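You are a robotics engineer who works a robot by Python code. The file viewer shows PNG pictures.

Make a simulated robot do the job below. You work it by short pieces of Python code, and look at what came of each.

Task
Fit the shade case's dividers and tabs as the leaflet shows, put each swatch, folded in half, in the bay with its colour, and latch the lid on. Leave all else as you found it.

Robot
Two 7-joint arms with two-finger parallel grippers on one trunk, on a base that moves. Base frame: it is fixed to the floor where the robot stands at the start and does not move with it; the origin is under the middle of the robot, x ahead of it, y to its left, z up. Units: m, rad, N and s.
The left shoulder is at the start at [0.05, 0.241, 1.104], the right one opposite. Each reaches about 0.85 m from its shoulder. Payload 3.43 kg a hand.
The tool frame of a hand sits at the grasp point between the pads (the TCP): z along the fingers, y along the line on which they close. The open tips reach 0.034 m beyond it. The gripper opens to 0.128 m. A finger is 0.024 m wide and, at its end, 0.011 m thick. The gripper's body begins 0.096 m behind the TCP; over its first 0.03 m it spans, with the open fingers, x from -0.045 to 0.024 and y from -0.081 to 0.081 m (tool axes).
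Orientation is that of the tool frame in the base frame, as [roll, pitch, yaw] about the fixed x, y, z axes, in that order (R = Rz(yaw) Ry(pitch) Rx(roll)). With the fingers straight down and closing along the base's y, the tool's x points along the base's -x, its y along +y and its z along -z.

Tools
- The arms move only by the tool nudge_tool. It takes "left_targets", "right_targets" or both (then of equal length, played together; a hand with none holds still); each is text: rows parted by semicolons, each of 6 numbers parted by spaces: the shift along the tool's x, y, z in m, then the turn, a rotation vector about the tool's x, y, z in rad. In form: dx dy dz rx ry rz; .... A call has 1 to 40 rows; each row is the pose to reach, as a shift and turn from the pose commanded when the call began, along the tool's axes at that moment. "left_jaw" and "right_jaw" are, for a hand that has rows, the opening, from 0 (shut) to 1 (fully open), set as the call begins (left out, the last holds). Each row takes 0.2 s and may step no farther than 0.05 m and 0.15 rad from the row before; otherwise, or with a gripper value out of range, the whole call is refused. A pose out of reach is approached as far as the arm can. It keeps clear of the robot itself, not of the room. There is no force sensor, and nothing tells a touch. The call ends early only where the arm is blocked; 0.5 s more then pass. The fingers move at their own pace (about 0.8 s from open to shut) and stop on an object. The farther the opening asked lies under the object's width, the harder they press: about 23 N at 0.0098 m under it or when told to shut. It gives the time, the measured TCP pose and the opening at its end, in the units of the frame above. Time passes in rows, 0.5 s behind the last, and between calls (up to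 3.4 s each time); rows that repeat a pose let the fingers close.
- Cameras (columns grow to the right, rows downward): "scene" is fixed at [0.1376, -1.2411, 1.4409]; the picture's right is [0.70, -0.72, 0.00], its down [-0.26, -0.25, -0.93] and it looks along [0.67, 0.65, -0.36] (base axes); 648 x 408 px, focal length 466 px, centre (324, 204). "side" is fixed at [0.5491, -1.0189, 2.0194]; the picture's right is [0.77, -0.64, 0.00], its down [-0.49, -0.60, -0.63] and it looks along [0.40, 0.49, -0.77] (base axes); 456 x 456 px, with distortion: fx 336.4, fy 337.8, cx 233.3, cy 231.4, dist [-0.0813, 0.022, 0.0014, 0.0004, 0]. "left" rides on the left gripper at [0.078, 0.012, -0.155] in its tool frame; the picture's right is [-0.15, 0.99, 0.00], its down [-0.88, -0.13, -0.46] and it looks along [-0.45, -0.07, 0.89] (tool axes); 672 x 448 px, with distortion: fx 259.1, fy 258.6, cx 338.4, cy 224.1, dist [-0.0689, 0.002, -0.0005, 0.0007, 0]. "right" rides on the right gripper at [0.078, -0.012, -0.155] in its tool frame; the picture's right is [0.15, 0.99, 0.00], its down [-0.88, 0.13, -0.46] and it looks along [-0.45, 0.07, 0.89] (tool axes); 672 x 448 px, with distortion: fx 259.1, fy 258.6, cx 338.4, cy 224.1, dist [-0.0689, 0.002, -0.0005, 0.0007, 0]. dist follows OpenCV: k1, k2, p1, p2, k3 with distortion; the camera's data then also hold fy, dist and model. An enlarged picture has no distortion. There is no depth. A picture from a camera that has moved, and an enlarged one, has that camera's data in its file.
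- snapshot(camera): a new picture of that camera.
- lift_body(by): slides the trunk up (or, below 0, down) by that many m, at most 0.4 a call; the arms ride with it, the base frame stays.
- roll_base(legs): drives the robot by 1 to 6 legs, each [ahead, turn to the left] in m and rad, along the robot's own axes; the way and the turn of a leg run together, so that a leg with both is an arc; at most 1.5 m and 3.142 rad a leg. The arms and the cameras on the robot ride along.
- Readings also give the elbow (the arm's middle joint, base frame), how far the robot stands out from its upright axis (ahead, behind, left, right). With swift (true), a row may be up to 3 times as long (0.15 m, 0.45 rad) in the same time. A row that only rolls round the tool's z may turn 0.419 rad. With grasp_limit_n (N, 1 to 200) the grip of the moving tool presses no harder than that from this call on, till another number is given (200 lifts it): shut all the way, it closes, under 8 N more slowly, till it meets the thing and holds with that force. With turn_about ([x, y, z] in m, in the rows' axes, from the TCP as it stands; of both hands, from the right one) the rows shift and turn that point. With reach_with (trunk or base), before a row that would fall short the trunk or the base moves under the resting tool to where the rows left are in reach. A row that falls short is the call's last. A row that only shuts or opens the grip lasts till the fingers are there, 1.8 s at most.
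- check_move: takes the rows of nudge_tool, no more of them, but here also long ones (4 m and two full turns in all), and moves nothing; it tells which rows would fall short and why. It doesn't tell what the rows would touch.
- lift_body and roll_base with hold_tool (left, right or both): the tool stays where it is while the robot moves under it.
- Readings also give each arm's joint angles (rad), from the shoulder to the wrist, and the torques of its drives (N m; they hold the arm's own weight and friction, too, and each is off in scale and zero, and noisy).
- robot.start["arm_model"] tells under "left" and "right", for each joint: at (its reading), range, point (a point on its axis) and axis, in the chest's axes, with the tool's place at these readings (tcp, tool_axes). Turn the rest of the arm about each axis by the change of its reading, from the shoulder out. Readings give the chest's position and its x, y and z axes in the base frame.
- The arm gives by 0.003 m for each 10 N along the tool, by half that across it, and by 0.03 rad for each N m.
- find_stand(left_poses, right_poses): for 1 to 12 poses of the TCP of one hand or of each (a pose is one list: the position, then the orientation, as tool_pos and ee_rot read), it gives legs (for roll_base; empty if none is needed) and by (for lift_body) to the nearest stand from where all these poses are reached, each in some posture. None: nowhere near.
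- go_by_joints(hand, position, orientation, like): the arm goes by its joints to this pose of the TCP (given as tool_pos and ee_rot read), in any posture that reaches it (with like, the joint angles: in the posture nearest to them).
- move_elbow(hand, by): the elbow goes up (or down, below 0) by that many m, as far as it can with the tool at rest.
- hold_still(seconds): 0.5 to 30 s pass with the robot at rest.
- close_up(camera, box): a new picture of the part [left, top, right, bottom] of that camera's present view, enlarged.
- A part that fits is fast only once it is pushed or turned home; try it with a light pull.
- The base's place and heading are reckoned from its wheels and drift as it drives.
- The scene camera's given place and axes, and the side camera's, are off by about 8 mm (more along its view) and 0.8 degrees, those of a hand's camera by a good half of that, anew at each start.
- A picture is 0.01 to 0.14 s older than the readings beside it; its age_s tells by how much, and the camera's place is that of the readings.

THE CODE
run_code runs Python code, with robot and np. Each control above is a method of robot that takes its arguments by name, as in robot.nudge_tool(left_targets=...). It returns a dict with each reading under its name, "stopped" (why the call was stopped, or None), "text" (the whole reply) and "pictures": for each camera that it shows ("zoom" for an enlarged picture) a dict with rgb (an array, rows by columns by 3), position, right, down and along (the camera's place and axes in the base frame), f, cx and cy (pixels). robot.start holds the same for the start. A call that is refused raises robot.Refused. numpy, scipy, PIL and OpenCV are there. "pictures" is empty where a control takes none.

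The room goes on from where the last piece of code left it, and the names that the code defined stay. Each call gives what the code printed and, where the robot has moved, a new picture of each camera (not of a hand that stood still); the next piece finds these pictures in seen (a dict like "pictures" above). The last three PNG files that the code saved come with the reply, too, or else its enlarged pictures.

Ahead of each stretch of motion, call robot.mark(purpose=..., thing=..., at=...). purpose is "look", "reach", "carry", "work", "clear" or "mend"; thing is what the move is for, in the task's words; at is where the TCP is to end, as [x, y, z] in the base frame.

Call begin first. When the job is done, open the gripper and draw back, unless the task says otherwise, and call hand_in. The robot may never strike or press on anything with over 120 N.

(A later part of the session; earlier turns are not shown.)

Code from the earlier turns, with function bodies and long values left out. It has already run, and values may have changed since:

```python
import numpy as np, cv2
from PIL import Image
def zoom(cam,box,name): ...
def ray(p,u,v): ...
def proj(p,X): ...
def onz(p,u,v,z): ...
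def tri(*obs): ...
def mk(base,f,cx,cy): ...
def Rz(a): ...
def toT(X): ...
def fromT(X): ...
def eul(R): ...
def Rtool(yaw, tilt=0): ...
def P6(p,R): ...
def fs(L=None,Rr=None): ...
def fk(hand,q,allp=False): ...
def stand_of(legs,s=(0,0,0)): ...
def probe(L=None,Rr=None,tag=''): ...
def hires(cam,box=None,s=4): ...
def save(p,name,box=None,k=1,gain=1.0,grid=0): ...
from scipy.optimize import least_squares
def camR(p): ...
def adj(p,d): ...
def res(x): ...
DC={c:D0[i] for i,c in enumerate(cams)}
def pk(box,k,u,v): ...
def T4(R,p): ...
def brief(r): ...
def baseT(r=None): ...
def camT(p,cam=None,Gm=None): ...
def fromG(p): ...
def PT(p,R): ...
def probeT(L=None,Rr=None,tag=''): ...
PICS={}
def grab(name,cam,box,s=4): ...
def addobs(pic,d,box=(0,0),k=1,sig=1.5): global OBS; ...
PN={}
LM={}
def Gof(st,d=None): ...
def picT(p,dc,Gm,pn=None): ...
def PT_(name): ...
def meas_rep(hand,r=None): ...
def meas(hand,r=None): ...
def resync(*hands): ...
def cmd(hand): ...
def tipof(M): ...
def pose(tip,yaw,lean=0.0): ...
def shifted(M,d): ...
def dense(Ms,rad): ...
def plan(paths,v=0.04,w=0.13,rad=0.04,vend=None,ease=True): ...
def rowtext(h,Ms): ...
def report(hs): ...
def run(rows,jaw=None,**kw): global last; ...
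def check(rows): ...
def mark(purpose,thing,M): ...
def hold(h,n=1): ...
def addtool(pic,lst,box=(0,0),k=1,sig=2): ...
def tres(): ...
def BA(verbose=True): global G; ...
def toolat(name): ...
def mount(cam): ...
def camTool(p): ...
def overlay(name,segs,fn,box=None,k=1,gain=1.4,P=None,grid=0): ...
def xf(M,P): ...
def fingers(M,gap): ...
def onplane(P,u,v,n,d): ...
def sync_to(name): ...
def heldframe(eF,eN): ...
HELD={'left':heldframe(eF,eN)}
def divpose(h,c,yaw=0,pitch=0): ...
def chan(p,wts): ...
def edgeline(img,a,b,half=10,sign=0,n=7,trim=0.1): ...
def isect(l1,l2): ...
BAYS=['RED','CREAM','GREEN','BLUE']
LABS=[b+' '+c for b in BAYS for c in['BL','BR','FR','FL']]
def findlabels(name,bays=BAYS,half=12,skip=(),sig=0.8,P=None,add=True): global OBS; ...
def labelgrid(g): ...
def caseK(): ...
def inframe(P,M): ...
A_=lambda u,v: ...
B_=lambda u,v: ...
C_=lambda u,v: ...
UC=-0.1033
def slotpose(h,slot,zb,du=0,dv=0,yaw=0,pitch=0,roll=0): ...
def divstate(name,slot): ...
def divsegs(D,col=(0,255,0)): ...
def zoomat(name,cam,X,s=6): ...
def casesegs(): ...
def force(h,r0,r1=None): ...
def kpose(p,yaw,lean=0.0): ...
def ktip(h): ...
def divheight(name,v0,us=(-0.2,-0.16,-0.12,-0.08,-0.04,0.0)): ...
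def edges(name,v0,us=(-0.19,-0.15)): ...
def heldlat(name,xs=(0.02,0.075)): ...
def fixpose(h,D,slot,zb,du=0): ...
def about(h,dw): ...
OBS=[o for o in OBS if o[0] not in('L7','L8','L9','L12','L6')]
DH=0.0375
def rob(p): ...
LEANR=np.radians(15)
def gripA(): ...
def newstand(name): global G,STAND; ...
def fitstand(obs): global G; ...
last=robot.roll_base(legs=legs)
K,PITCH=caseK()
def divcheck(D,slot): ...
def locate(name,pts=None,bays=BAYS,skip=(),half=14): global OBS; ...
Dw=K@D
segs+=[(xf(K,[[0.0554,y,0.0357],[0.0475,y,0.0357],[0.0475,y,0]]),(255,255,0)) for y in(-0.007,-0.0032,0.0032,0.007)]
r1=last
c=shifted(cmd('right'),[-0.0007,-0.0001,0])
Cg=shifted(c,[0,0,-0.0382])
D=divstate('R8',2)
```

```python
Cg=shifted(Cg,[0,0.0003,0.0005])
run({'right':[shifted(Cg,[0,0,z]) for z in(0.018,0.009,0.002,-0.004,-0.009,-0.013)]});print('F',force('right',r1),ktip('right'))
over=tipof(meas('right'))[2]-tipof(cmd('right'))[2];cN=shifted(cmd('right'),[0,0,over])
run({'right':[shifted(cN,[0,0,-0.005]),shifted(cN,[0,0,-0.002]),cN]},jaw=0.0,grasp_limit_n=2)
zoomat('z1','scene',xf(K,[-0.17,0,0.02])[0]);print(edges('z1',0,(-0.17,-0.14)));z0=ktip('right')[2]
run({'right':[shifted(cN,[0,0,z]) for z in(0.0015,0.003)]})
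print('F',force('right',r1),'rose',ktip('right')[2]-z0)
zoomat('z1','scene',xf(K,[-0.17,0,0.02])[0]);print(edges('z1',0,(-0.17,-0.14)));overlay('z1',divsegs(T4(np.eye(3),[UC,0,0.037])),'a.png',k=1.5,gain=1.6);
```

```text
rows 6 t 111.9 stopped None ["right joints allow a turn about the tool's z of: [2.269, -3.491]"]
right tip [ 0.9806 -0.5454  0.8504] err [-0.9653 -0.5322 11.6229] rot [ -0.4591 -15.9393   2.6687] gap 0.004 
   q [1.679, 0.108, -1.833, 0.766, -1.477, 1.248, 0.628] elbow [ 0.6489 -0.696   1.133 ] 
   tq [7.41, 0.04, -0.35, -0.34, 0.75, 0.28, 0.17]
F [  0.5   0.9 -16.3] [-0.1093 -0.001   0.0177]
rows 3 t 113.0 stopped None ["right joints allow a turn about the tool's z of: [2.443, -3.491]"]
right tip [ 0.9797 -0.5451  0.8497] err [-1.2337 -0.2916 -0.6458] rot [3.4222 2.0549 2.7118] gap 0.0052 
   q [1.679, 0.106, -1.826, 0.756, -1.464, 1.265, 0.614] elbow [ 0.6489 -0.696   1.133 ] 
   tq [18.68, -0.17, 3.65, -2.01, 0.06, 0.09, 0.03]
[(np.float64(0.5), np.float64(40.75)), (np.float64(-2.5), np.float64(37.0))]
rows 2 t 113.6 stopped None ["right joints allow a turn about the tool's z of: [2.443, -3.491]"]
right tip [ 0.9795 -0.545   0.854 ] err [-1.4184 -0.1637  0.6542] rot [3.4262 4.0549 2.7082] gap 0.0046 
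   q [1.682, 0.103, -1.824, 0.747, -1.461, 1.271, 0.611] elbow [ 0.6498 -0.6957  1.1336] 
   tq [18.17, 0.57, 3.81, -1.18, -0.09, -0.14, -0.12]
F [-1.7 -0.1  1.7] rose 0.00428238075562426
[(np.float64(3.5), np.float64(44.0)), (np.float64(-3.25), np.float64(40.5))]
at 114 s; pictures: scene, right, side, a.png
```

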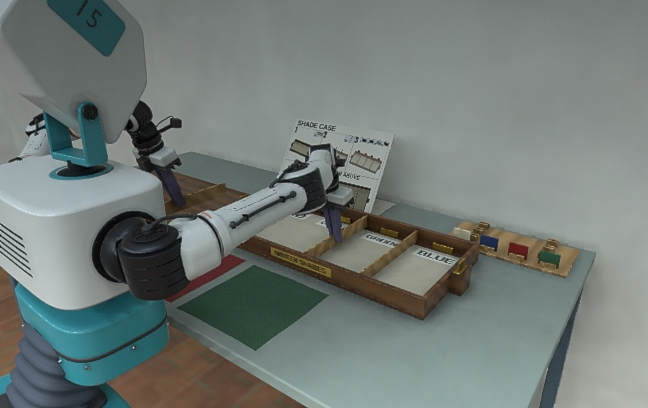

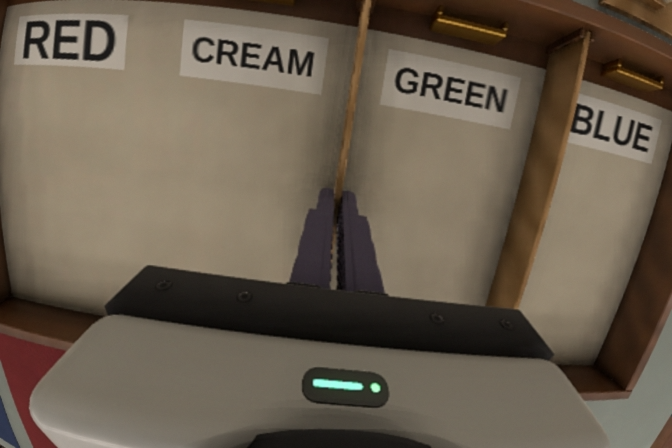

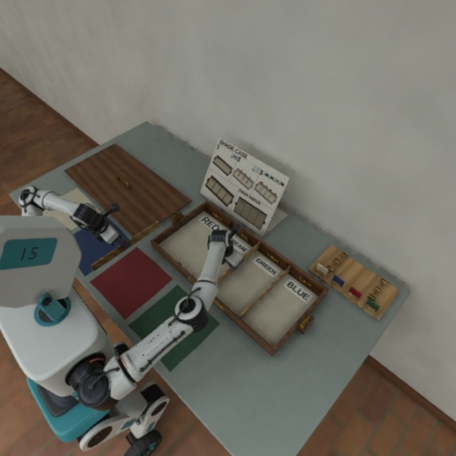

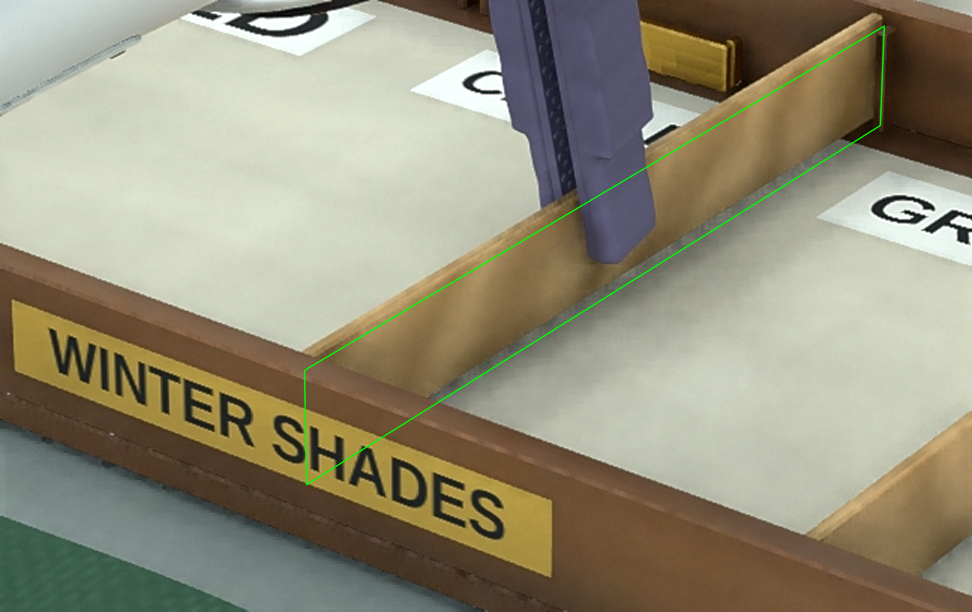

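```python
mark('work','divider',cN)
run({'right':[cN,shifted(cN,[0,0,-0.002])]})
c=cmd('right');cl=cmd('left');hb=baseT()[2]
parkR=pose(rob([0.42,-0.24,0.98]),np.pi+hb,LEANR)
rows=plan({'right':[shifted(c,[0,0,0.05]),shifted(c,[-0.12,-0.08,0.11]),shifted(parkR,[0.03,0.01,0]),parkR],'left':[cl,shifted(slotpose('left',1,0.10),[-0.14,0.07,0]),slotpose('left',1,0.075),slotpose('left',1,0.047)]},v=[0.02,0.04,0.04,0.012],rad=[0.02,0.05,0.02])
rows['right']=[c,c]+rows['right'];rows['left']=[cl,cl]+rows['left'];check(rows)
mark('carry','divider',slotpose('left',1,0))
run(rows,jaw={'right':0.02},grasp_limit_n=200)
p=grab('L17','left',[100,0,672,170],5);locate('L17');D=divstate('L17',1);heldlat('L17',(0.03,0.085));divcheck(D,1)
Dw=K@D
segs=[(xf(Dw,[[0.03,y,z],[0.12,y,z]]),(0,255,0)) for y,z in((0.0025,-0.0008),(-0.0025,-DH+0.0008))]
segs+=[(xf(K,[[0.0554,y+PITCH,0.0357],[0.0475,y+PITCH,0.0357],[0.0475,y+PITCH,0]]),(255,255,0)) for y in(-0.007,-0.0032,0.0032,0.007)]
uv=proj(PT_('L17'),xf(K,[0.04,PITCH,0.02]))[0]
overlay('L17',segs,'c.png',box=[uv[0]-150,uv[1]-150,uv[0]+200,uv[1]+300],k=2,gain=1.7);
```

```text
rows 2 t 114.4 stopped None ["right joints allow a turn about the tool's z of: [2.443, -3.491]"]
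right tip [ 0.9798 -0.5447  0.8481] err [-1.0774  0.09   -0.2458] rot [2.4559 4.0591 4.4489] gap 0.0052 
   q [1.674, 0.103, -1.827, 0.745, -1.466, 1.262, 0.609] elbow [ 0.6491 -0.6947  1.131 ] 
   tq [16.17, 0.84, 3.35, -1.54, -0.01, -0.18, 0.05]
18 rows: every row is in reach
rows 18 t 118.6 stopped None ["left joints allow a turn about the tool's z of: [3.665, -2.269]", "right joints allow a turn about the tool's z of: [1.92, -4.014]"]
right tip [ 0.7033 -0.6821  0.9806] err [-2.3538  0.0177  0.5443] rot [ 3.3207 -1.5608  0.9324] gap 0.0201 
   q [2.19, 1.035, -1.778, 2.159, -1.365, 1.552, 1.103] elbow [ 0.4778 -0.9334  1.2027] 
   tq [9.71, -3.37, 5.04, -3.14, -0.1, -0.03, -0.03]
left tip [ 0.9868 -0.3745  0.8964] err [-0.2617 -0.3403 -1.1885] rot [-0.6568 -2.7426 -4.7664] gap 0.0041 
   q [1.655, 0.134, -1.562, 0.871, -1.765, 1.391, 0.789] elbow [ 0.6677 -0.1797  1.1313] 
   tq [16.87, -0.12, 4.15, -1.15, -0.31, -0.56, 0.01]
L17 (1262, 3670, 3)
L17 pn [ 1.3 -0.2 -1.3  0.5 -0.3  0.1] rms 0.27 12 corners
far bottom: du 1.9 dv -0.6 z 46.4 mm
near bottom: du 1.9 dv 0.6 z 45.8 mm
rpy mrad [ 0.7015 -1.816  -3.8889]
L17 y0 mm [ 2.7189 -2.0827] slope mrad [ 0.3898 -3.943 ] fit [0.1274 0.6372]
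at 119 s; pictures: scene, right, left, side, a.png, b.png, c.png
```

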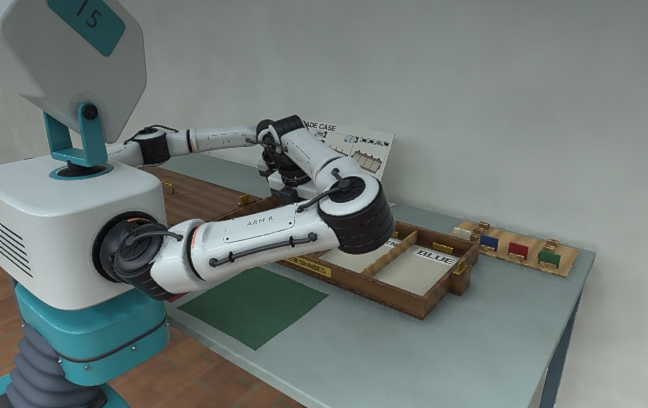

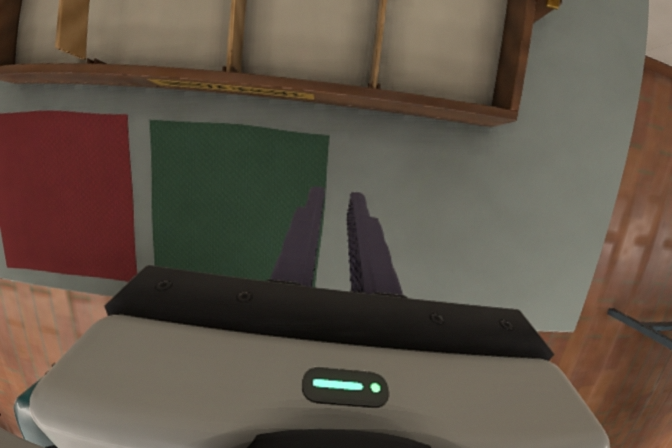

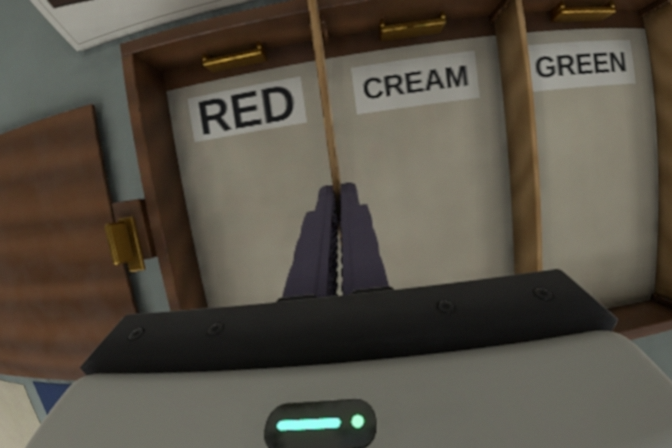

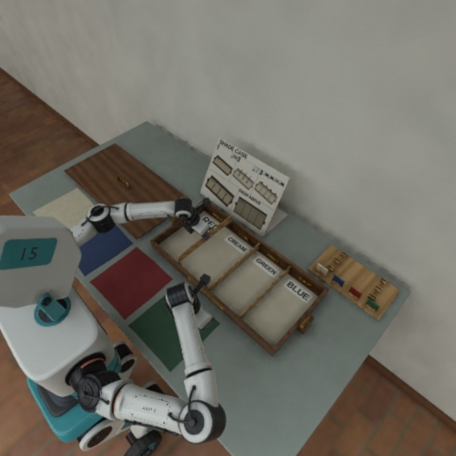

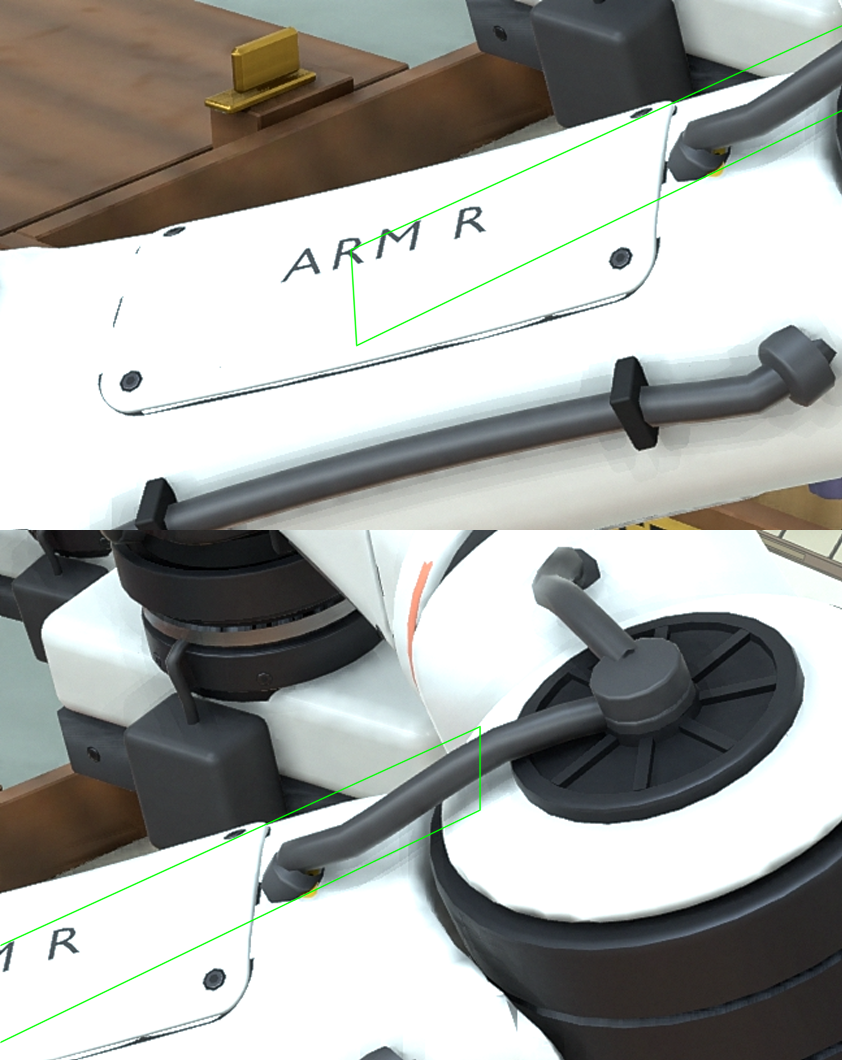

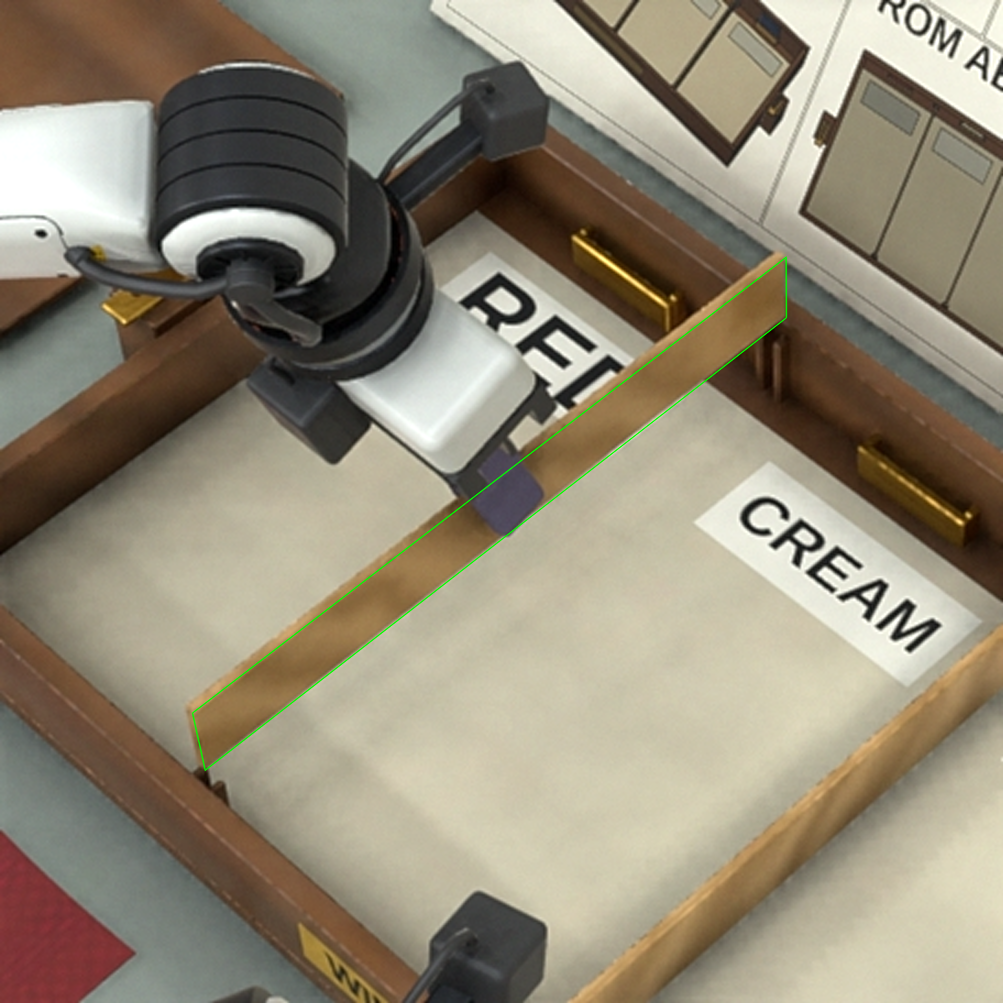

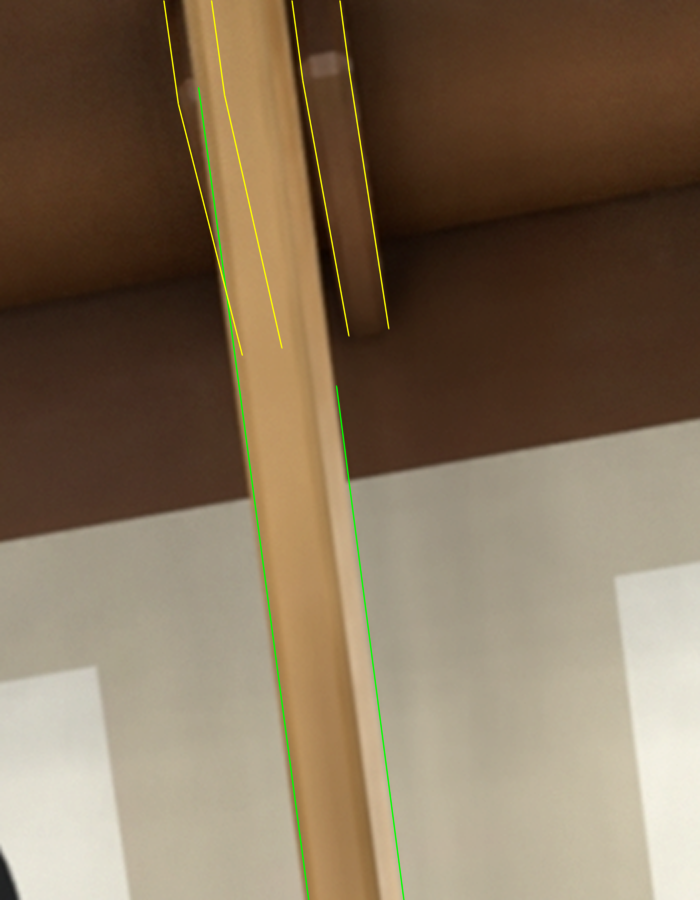

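```python
HELD['left']=HELD['left']@T4(np.eye(3),[0,0.0002,0]);D=divstate('L17',1)
t1=about('left',fixpose('left',D,1,0.046,du=-0.0003))
run({'left':[t1]+[shifted(t1,[0,0,-z]) for z in(0.0015,0.004,0.0065,0.0075)]})
p=grab('L18','left',[100,0,672,150],5);locate('L18');D=divstate('L18',1)
Image.fromarray(np.zeros((8,8,3),np.uint8)).save('a.png')
```

```text
far bottom: du 1.9 dv -0.4 z 46.4 mm
near bottom: du 1.9 dv 0.8 z 45.8 mm
rpy mrad [ 0.7015 -1.816  -3.8889]
rows 5 t 119.7 stopped None ["left joints allow a turn about the tool's z of: [3.665, -2.269]"]
left tip [ 0.9858 -0.3744  0.8898] err [ 0.8429 -0.0966 -0.3274] rot [ 1.186  -5.5512 -1.2515] gap 0.0041 
   q [1.646, 0.138, -1.569, 0.883, -1.772, 1.384, 0.806] elbow [ 0.668  -0.1764  1.1262] 
   tq [15.77, -0.6, 4.4, -1.62, -0.44, -0.85, -0.02]
L18 (1149, 3670, 3)
L18 pn [ 1.   1.3 -0.9 -1.8 -0.1  0.6] rms 0.34 8 corners
far bottom: du 0.6 dv 1.1 z 40.3 mm
near bottom: du 0.6 dv -0.2 z 39.8 mm
rpy mrad [-2.161  -1.5062  4.1355]
at 120 s; pictures: scene, left, side, a.png
```

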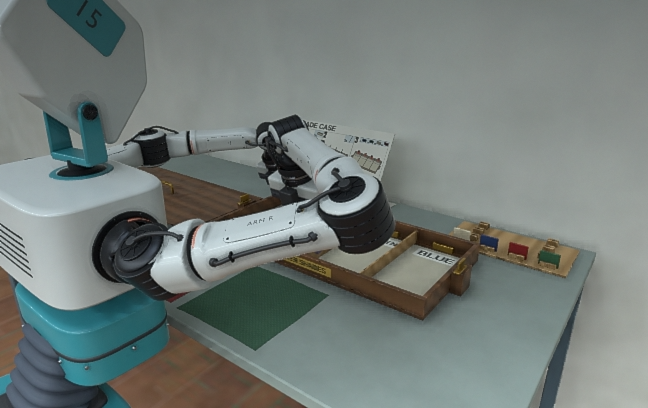

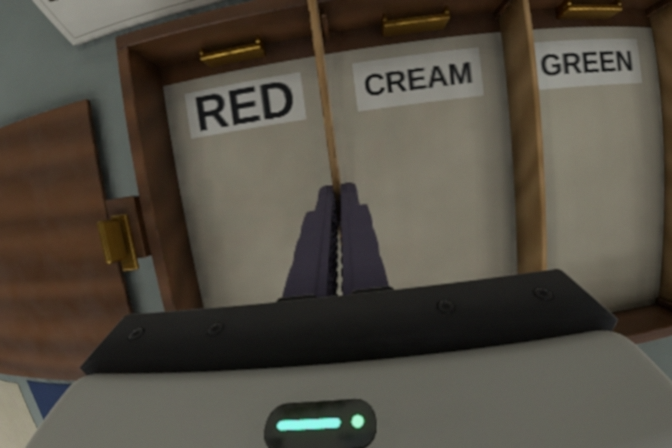

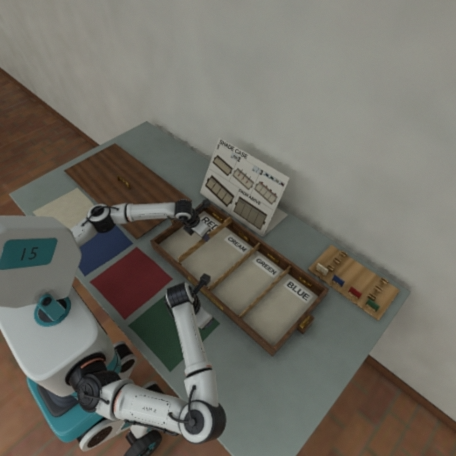

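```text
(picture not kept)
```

```python
def tweak(h,D,dp,dyaw):
    c=(K@D)[:3,3];R=Rz(dyaw);return T4(R,c-R@c+np.array(dp))@cmd(h)
t1=tweak('left',D,[-0.0003,-0.00045,-0.0025],-0.003)
run({'left':[shifted(t1,[0,0,0.001]),t1]})
p=grab('L19','left',[100,0,672,150],5);locate('L19');D=divstate('L19',1)
dv=[xf(D,[x,0,-DH])[0][1]-PITCH for x in(0.157,-0.157)]
if max(abs(np.array(dv)))<0.0007:
    r1=last;c=shifted(cmd('left'),[0,-np.mean(dv)*0.5,0]);Cg=shifted(c,[0,0,-(D[2,3]-DH)])
    mark('work','divider',Cg)
    run({'left':[shifted(c,[0,0,-z]) for z in(0.002,0.004,0.007,0.010,0.014)]});print('F',force('left',r1))
    p=grab('L20','left',[100,0,672,150],5);locate('L20');D=divstate('L20',1)
zoomat('z2','side',xf(K@D,[0,0,-0.02])[0],5);overlay('z2',divsegs(D),'b.png',k=2.2,gain=1.7);
```

```text
rows 2 t 120.5 stopped None ["left joints allow a turn about the tool's z of: [3.665, -2.269]"]
left tip [ 0.9857 -0.3749  0.8871] err [ 0.9616 -0.2658 -0.5274] rot [ 2.1328 -7.5464  3.0894] gap 0.0041 
   q [1.641, 0.141, -1.571, 0.895, -1.777, 1.379, 0.817] elbow [ 0.6664 -0.1757  1.123 ] 
   tq [15.29, -0.48, 4.19, -0.98, -0.1, -0.56, 0.01]
L19 (1149, 3670, 3)
L19 pn [ 1.8  1.  -1.1  1.7  0.2  1.3] rms 0.27 10 corners
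far bottom: du 0.4 dv 0.8 z 37.7 mm
near bottom: du 0.4 dv -0.5 z 35.8 mm
rpy mrad [ 1.48   -5.9861  4.2772]
at 121 s; pictures: scene, side, b.png
```

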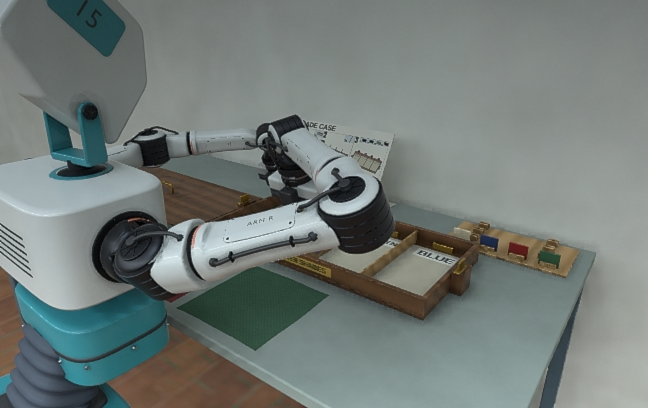

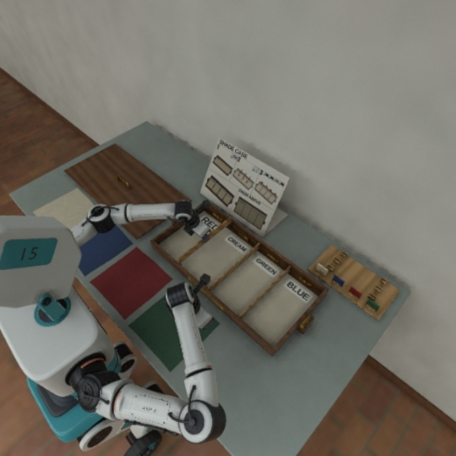

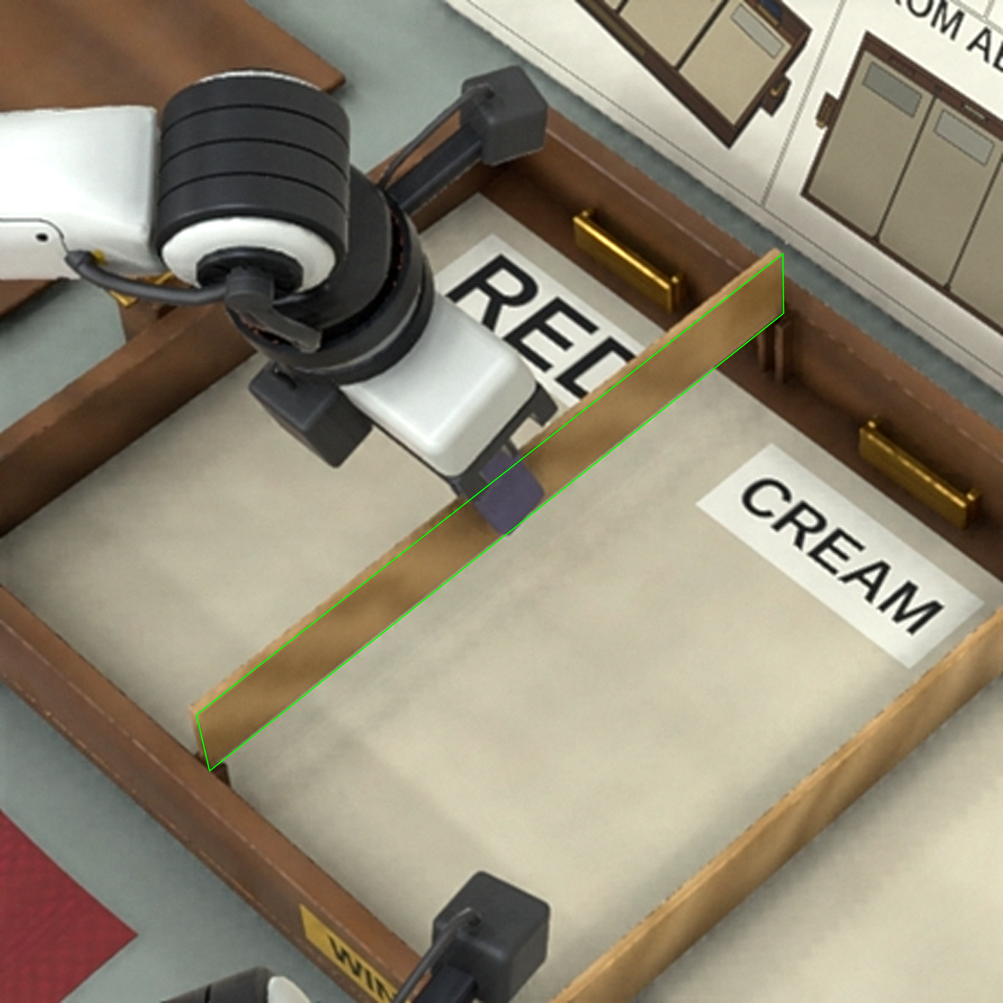

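```python
r1=last;c=tweak('left',D,[0,-0.0001,0],-0.0045);Cg=shifted(c,[0,0,-(D[2,3]-DH)])
mark('work','divider',Cg)
run({'left':[shifted(c,[0,0,-z]) for z in(0.0003,0.0015,0.003,0.005,0.008,0.012)]});print('F',force('left',r1))
p=grab('L20','left',[100,0,672,150],5);locate('L20');D=divstate('L20',1)
zoomat('z2','side',xf(K@D,[0,0,-0.02])[0],5);overlay('z2',divsegs(D),'b.png',k=2.2,gain=1.7);
```

```text
rows 6 t 122.0 stopped None ["left joints allow a turn about the tool's z of: [3.665, -2.269]"]
left tip [ 0.9851 -0.3753  0.8758] err [ 0.543  -0.3667  0.2725] rot [-3.7312 -3.5619 -1.5039] gap 0.0041 
   q [1.621, 0.147, -1.574, 0.899, -1.778, 1.361, 0.812] elbow [ 0.6701 -0.1777  1.1178] 
   tq [16.14, -0.69, 4.6, -1.02, -0.16, -0.64, -0.08]
F [-0.1 -0.1  1.4]
L20 (1149, 3670, 3)
L20 pn [ 2.  -0.4 -0.8  1.3  0.8 -0.4] rms 0.29 10 corners
far bottom: du -0.7 dv -0.8 z 24.8 mm
near bottom: du -0.7 dv 0.4 z 24.8 mm
rpy mrad [-3.0918  0.1892 -3.9361]
at 122 s; pictures: scene, left, side, b.png
```

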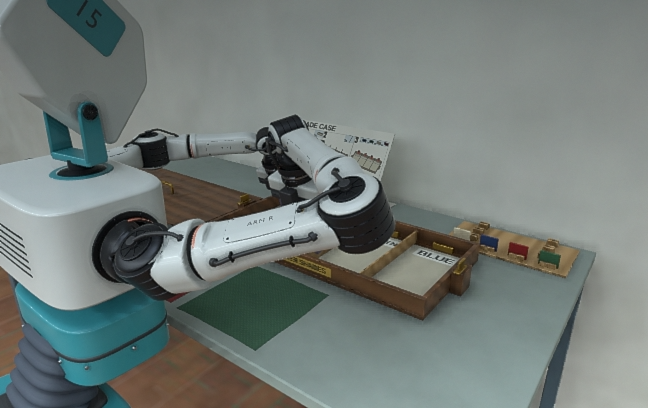

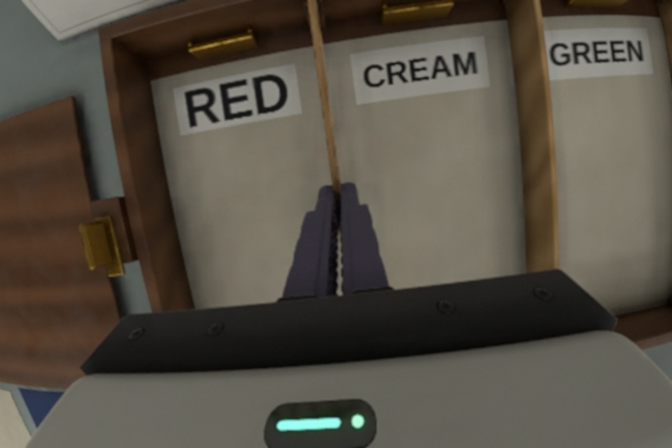

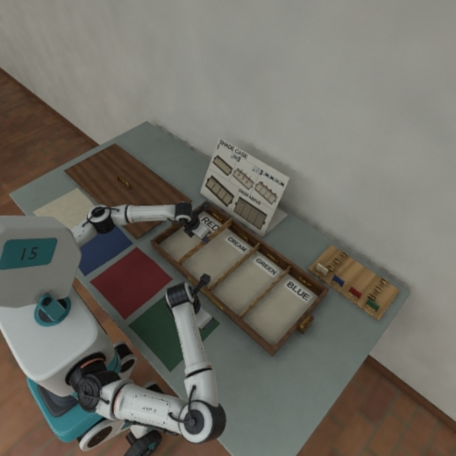

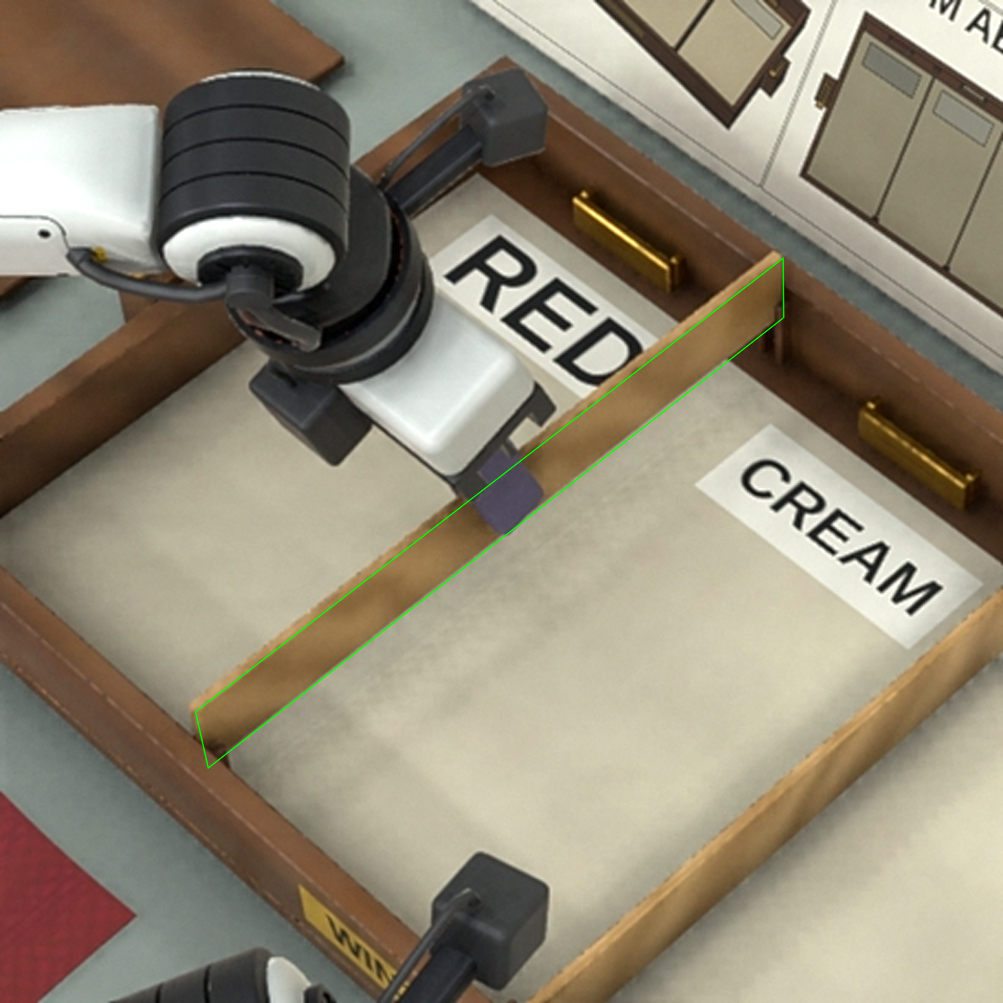

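```python
Cg=shifted(Cg,[0.0003,0.0002,0])
run({'left':[shifted(Cg,[0,0,z]) for z in(0.018,0.009,0.002,-0.004,-0.009,-0.012)]});print('F',force('left',r1),ktip('left'))
over=tipof(meas('left'))[2]-tipof(cmd('left'))[2];cN=shifted(cmd('left'),[0,0,over-0.001])
PHI=np.radians(35)
def tabgrip(back,vc,ztop,phi=None,yaw=0.0):
    """tool pose for a tab whose back face is at u=back"""
    phi=phi or PHI;corner=np.array([back-0.001,vc,ztop-0.011])
    return pose(corner-Rz(yaw)@np.array([0.012*np.cos(phi),0,0.012*np.sin(phi)]),np.pi+yaw,phi)
TAB={n:(LM[n+' L']+LM[n+' R'])/2 for n in('cream','blue','red','green')};print(TAB)
HV={'red':1.5*PITCH,'cream':0.5*PITCH,'green':-0.5*PITCH,'blue':-1.5*PITCH}
gp={n:tabgrip(TAB[n][0]+0.003,TAB[n][1],TAB[n][2]) for n in TAB};hp_={n:K@tabgrip(0.055,HV[n],0.039) for n in TAB}
probeT([(m[:3,3],m[:3,:3]) for m in list(gp.values())+[hp_[n] for n in('cream','green','blue')]],None,'tabs')
for u in(0.32,0.35,0.38):
    probeT([(gp['green'][:3,3]+[u-0.29,0,0],gp['green'][:3,:3])],None,'further %.2f'%u)
```

```text
rows 6 t 123.6 stopped None ["left joints allow a turn about the tool's z of: [3.84, -2.269]"]
left tip [ 0.9866 -0.3751  0.8502] err [ 1.3806 -0.4288 11.1913] rot [ -2.7675 -13.5641   0.8208] gap 0.0041 
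   q [1.578, 0.15, -1.593, 0.909, -1.81, 1.311, 0.833] elbow [ 0.6704 -0.1776  1.1058] 
   tq [5.71, -1.79, 0.76, -0.19, 0.98, 0.14, -0.01]
F [  0.2  -1.5 -15. ] [-0.1026  0.1693  0.0175]
{'cream': array([ 1.2326, -0.8152,  0.8684]), 'blue': array([ 1.2329, -0.8952,  0.8682]), 'red': array([ 1.2331, -0.9752,  0.8683]), 'green': array([ 1.2335, -1.055 ,  0.8681])}
tabs None
further 0.32 [ 0.633 -1.49  -0.036] 0.0 [[0.0, -1.227], [1.115, 0.0], [0.0, 1.227]]
further 0.35 [ 0.633 -1.49  -0.036] 0.0 [[0.0, -1.227], [1.115, 0.0], [0.0, 1.227]]
further 0.38 [ 0.707 -1.493 -0.036] 0.0 [[0.0, -1.166], [1.1424, 0.0], [0.0, 1.166]]
at 124 s; pictures: scene, left, side
```

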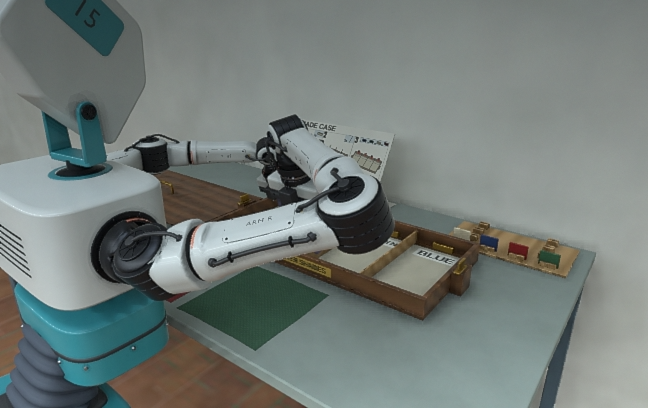

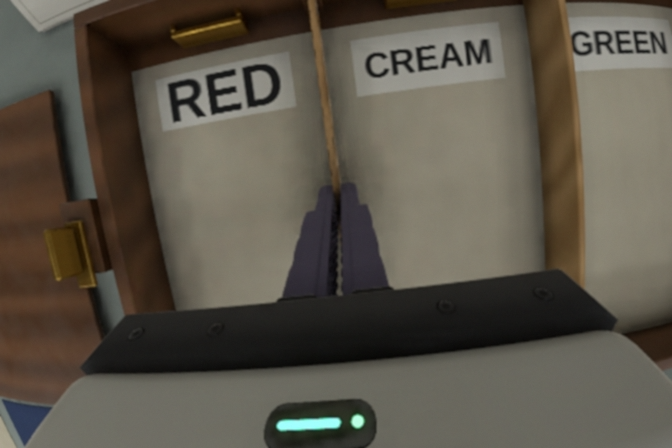

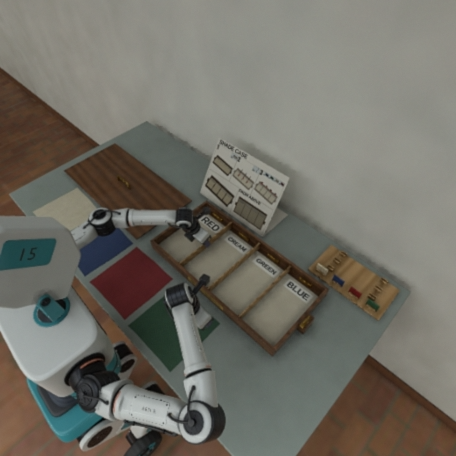

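```python
for ph in(35,40,45,50):
    g_={n:tabgrip(TAB[n][0]+0.003,TAB[n][1],TAB[n][2],np.radians(ph)) for n in TAB};h_={n:K@tabgrip(0.055,HV[n],0.039,np.radians(ph)) for n in TAB}
    probeT([(m[:3,3],m[:3,:3]) for m in list(g_.values())+[h_[n] for n in('cream','green','blue')]],None,'all %d'%ph)
    probeT([(m[:3,3],m[:3,:3]) for m in [g_['cream'],h_['cream']]],None,'cream %d'%ph)
    probeT([(m[:3,3],m[:3,:3]) for m in [g_['green'],h_['green']]],None,'green %d'%ph)
    probeT([(m[:3,3],m[:3,:3]) for m in [g_['red'],h_['red']]],None,'red %d'%ph)
Image.fromarray(np.zeros((8,8,3),np.uint8)).save('a.png')
```

```text
all 35 None
cream 35 [ 0.289 -0.577 -1.607] 0.0 [[0.0, -1.571], [0.15, 0.0]]
green 35 [ 0.281 -0.802 -1.607] 0.0 [[0.0, -1.571], [0.375, 0.0]]
red 35 None
all 40 None
cream 40 [ 0.289 -0.577 -1.607] 0.0 [[0.0, -1.571], [0.15, 0.0]]
green 40 [ 0.281 -0.802 -1.607] 0.0 [[0.0, -1.571], [0.375, 0.0]]
red 40 None
all 45 [ 0.284 -0.727 -1.607] 0.0 [[0.0, -1.571], [0.3, 0.0]]
cream 45 [ 0.286 -0.652 -1.607] 0.0 [[0.0, -1.571], [0.225, 0.0]]
green 45 [ 0.281 -0.802 -1.607] 0.0 [[0.0, -1.571], [0.375, 0.0]]
red 45 None
all 50 [ 0.284 -0.727 -1.607] -0.1 [[0.0, -1.571], [0.3, 0.0]]
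cream 50 [ 0.281 -0.802 -1.083] -0.1 [[0.0, -1.571], [0.375, 0.0], [0.0, 0.524]]
green 50 [ 0.281 -0.802 -1.607] 0.0 [[0.0, -1.571], [0.375, 0.0]]
red 50 None
at 124 s; pictures: scene, side, a.png
```

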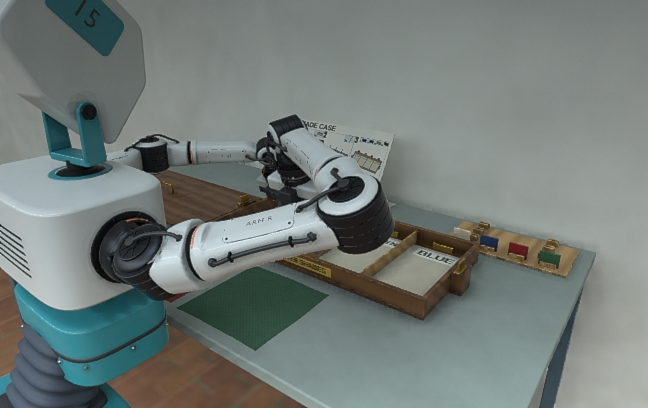

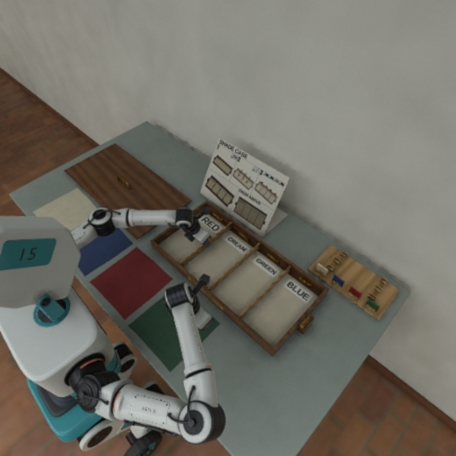

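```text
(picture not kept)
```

```python
PHI=np.radians(40)
mark('clear','divider',cN)
run({'left':[shifted(cN,[0,0,-0.005]),cN]})
wait=pose([1.03,-0.45,0.96],np.pi,PHI)
rows=plan({'left':[shifted(cN,[0,0,0.05]),wait]},v=[0.02,0.035],w=0.09,rad=0.02);rows['left']=[cN,cN]+rows['left'];check(rows)
mark('clear','divider',wait)
ok=run(rows,jaw=0.02)
b=baseT();legs=[[0,-1.59-b[2]],[0.33,0]];print(stand_of(legs,b))
if ok:
    robot.mark(purpose='reach',thing='tabs',at=[float(x) for x in fromG(gp['cream'][:3,3])])
    last=robot.roll_base(legs=legs,hold_tool='left');print(last['text']);newstand('F2');print(baseT())
```

```text
rows 2 t 124.3 stopped None ["left joints allow a turn about the tool's z of: [3.84, -2.269]"]
left tip [ 0.9866 -0.3749  0.8503] err [ 1.4232 -0.1318  1.0419] rot [ -4.6457 -11.569    1.1405] gap 0.0041 
   q [1.581, 0.155, -1.593, 0.92, -1.808, 1.312, 0.836] elbow [ 0.6694 -0.175   1.1032] 
   tq [14.49, -0.66, 4.09, -1.1, 0.26, -0.13, -0.09]
11 rows: every row is in reach
rows 11 t 127.4 stopped None ["left joints allow a turn about the tool's z of: [4.014, -2.094]"]
left tip [ 1.0314 -0.4515  0.9599] err [ 1.43   -1.6684 -0.1089] rot [ 6.4789 -0.1175  1.8692] gap 0.02 
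   q [1.723, -0.003, -1.63, 0.897, -2.0, 1.225, 1.028] elbow [ 0.6646 -0.2206  1.1468] 
   tq [15.66, 0.41, 4.15, -1.5, -0.61, -0.68, -0.01]
(np.float64(0.28806817103832477), np.float64(-0.757352783491962), np.float64(-1.59))
time_s: 136.6
left_tool_pos: [1.0392, -0.3096, 0.986]
left_ee_rot: [3.138, -0.702, 0.142]
left_finger_gap: 0.02
left_joint angles: [1.847, 1.257, -1.695, 1.876, -2.135, 1.532, 1.361]
left_joint torques: [8.25, -3.53, 5.87, -1.53, -0.67, -0.37, -0.01]
left_elbow: [0.7729, -0.0531, 1.1316]
right_tool_pos: [0.5203, -0.818, 1.0113]
right_ee_rot: [-3.141, -0.26, -0.628]
right_finger_gap: 0.0201
right_joint angles: [2.173, 1.035, -1.761, 2.155, -1.367, 1.564, 1.107]
right_joint torques: [9.54, -2.49, 5.15, -2.8, -0.17, -0.01, -0.04]
right_elbow: [0.2014, -0.9051, 1.2011]
trunk travel left (down, up): [-0.274, 0.127]
robot x, y, heading: [0.3301, -0.3901, -0.627]
stands out: [0.562, 0.28, 0.593, 0.561]
chest position: [0.3323, -0.39, 1.1028]
chest axes: [[0.8108, -0.5853, 0.0], [0.5853, 0.8108, 0.0], [0.0, 0.0, 1.0]]
stopped in leg 1: the robot was blocked (the scanner: something stands in the base's way); the commanded pose is now the measured one
[ 0.2968 -0.4301 -0.7697]
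at 137 s; pictures: scene, right, left, side
```

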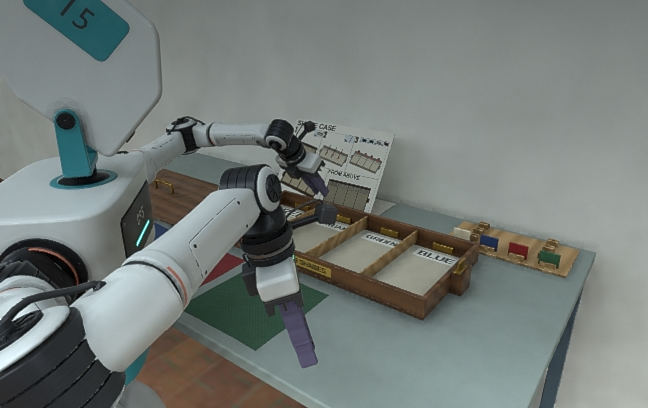

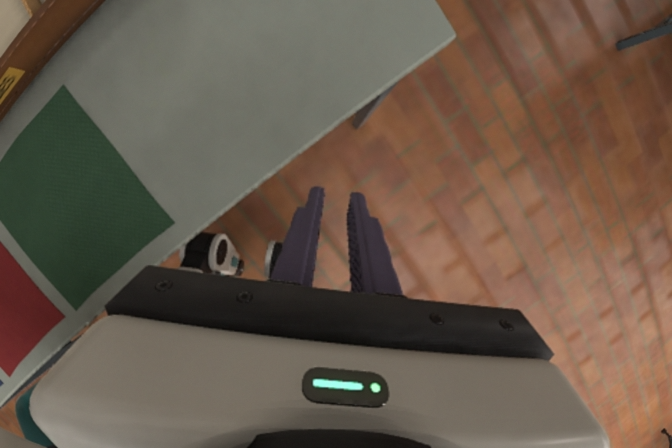

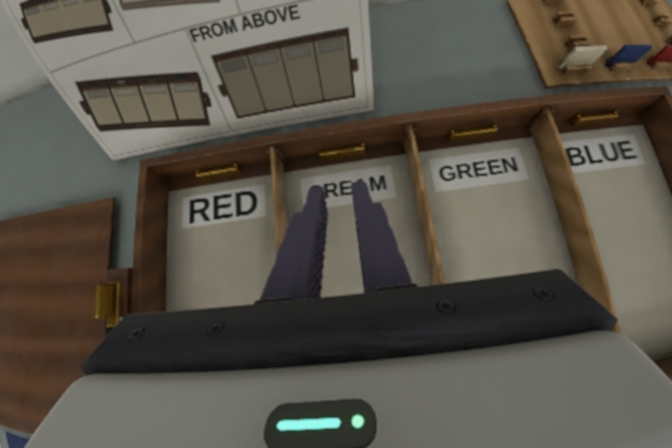

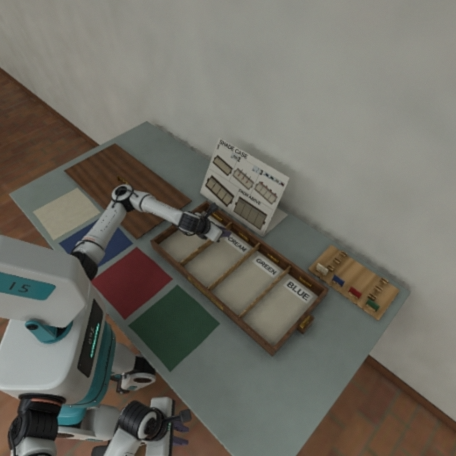

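```python
b=baseT();legs=[[-0.06,-0.2],[0,-0.50],[0.30,0],[0.06,-0.09]];print(stand_of(legs,b))
robot.mark(purpose='reach',thing='tabs',at=[float(x) for x in fromG(gp['cream'][:3,3])])
last=robot.roll_base(legs=legs,hold_tool='left');print(last['text']);newstand('F2');print(baseT())
```

```text
(np.float64(0.29183528505137873), np.float64(-0.7427044171482998), np.float64(-1.5596543616533072))
time_s: 151.1
left_tool_pos: [1.0372, -0.3111, 0.9865]
left_ee_rot: [3.135, -0.702, 0.138]
left_finger_gap: 0.02
left_joint angles: [2.313, 2.559, -0.524, 1.499, -2.571, 1.887, -0.468]
left_joint torques: [-12.25, -7.47, -0.04, 3.42, 0.33, -0.81, 0.04]
left_elbow: [0.7644, -0.4909, 0.9425]
right_tool_pos: [0.1945, -1.1369, 1.0125]
right_ee_rot: [-3.136, -0.259, -1.422]
right_finger_gap: 0.0201
right_joint angles: [2.154, 1.038, -1.737, 2.154, -1.37, 1.571, 1.107]
right_joint torques: [9.17, -2.37, 4.7, -2.65, -0.31, -0.12, -0.01]
right_elbow: [-0.0919, -0.9731, 1.1969]
trunk travel left (down, up): [-0.274, 0.127]
robot x, y, heading: [0.3716, -0.7008, -1.418]
stands out: [0.456, 0.352, 0.751, 0.561]
chest position: [0.3705, -0.702, 1.1023]
chest axes: [[0.1515, -0.9885, 0.0], [0.9885, 0.1515, 0.0001], [0.0, 0.0, 1.0]]
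[ 0.2937 -0.7436 -1.5607]
at 151 s; pictures: scene, right, left, side
```

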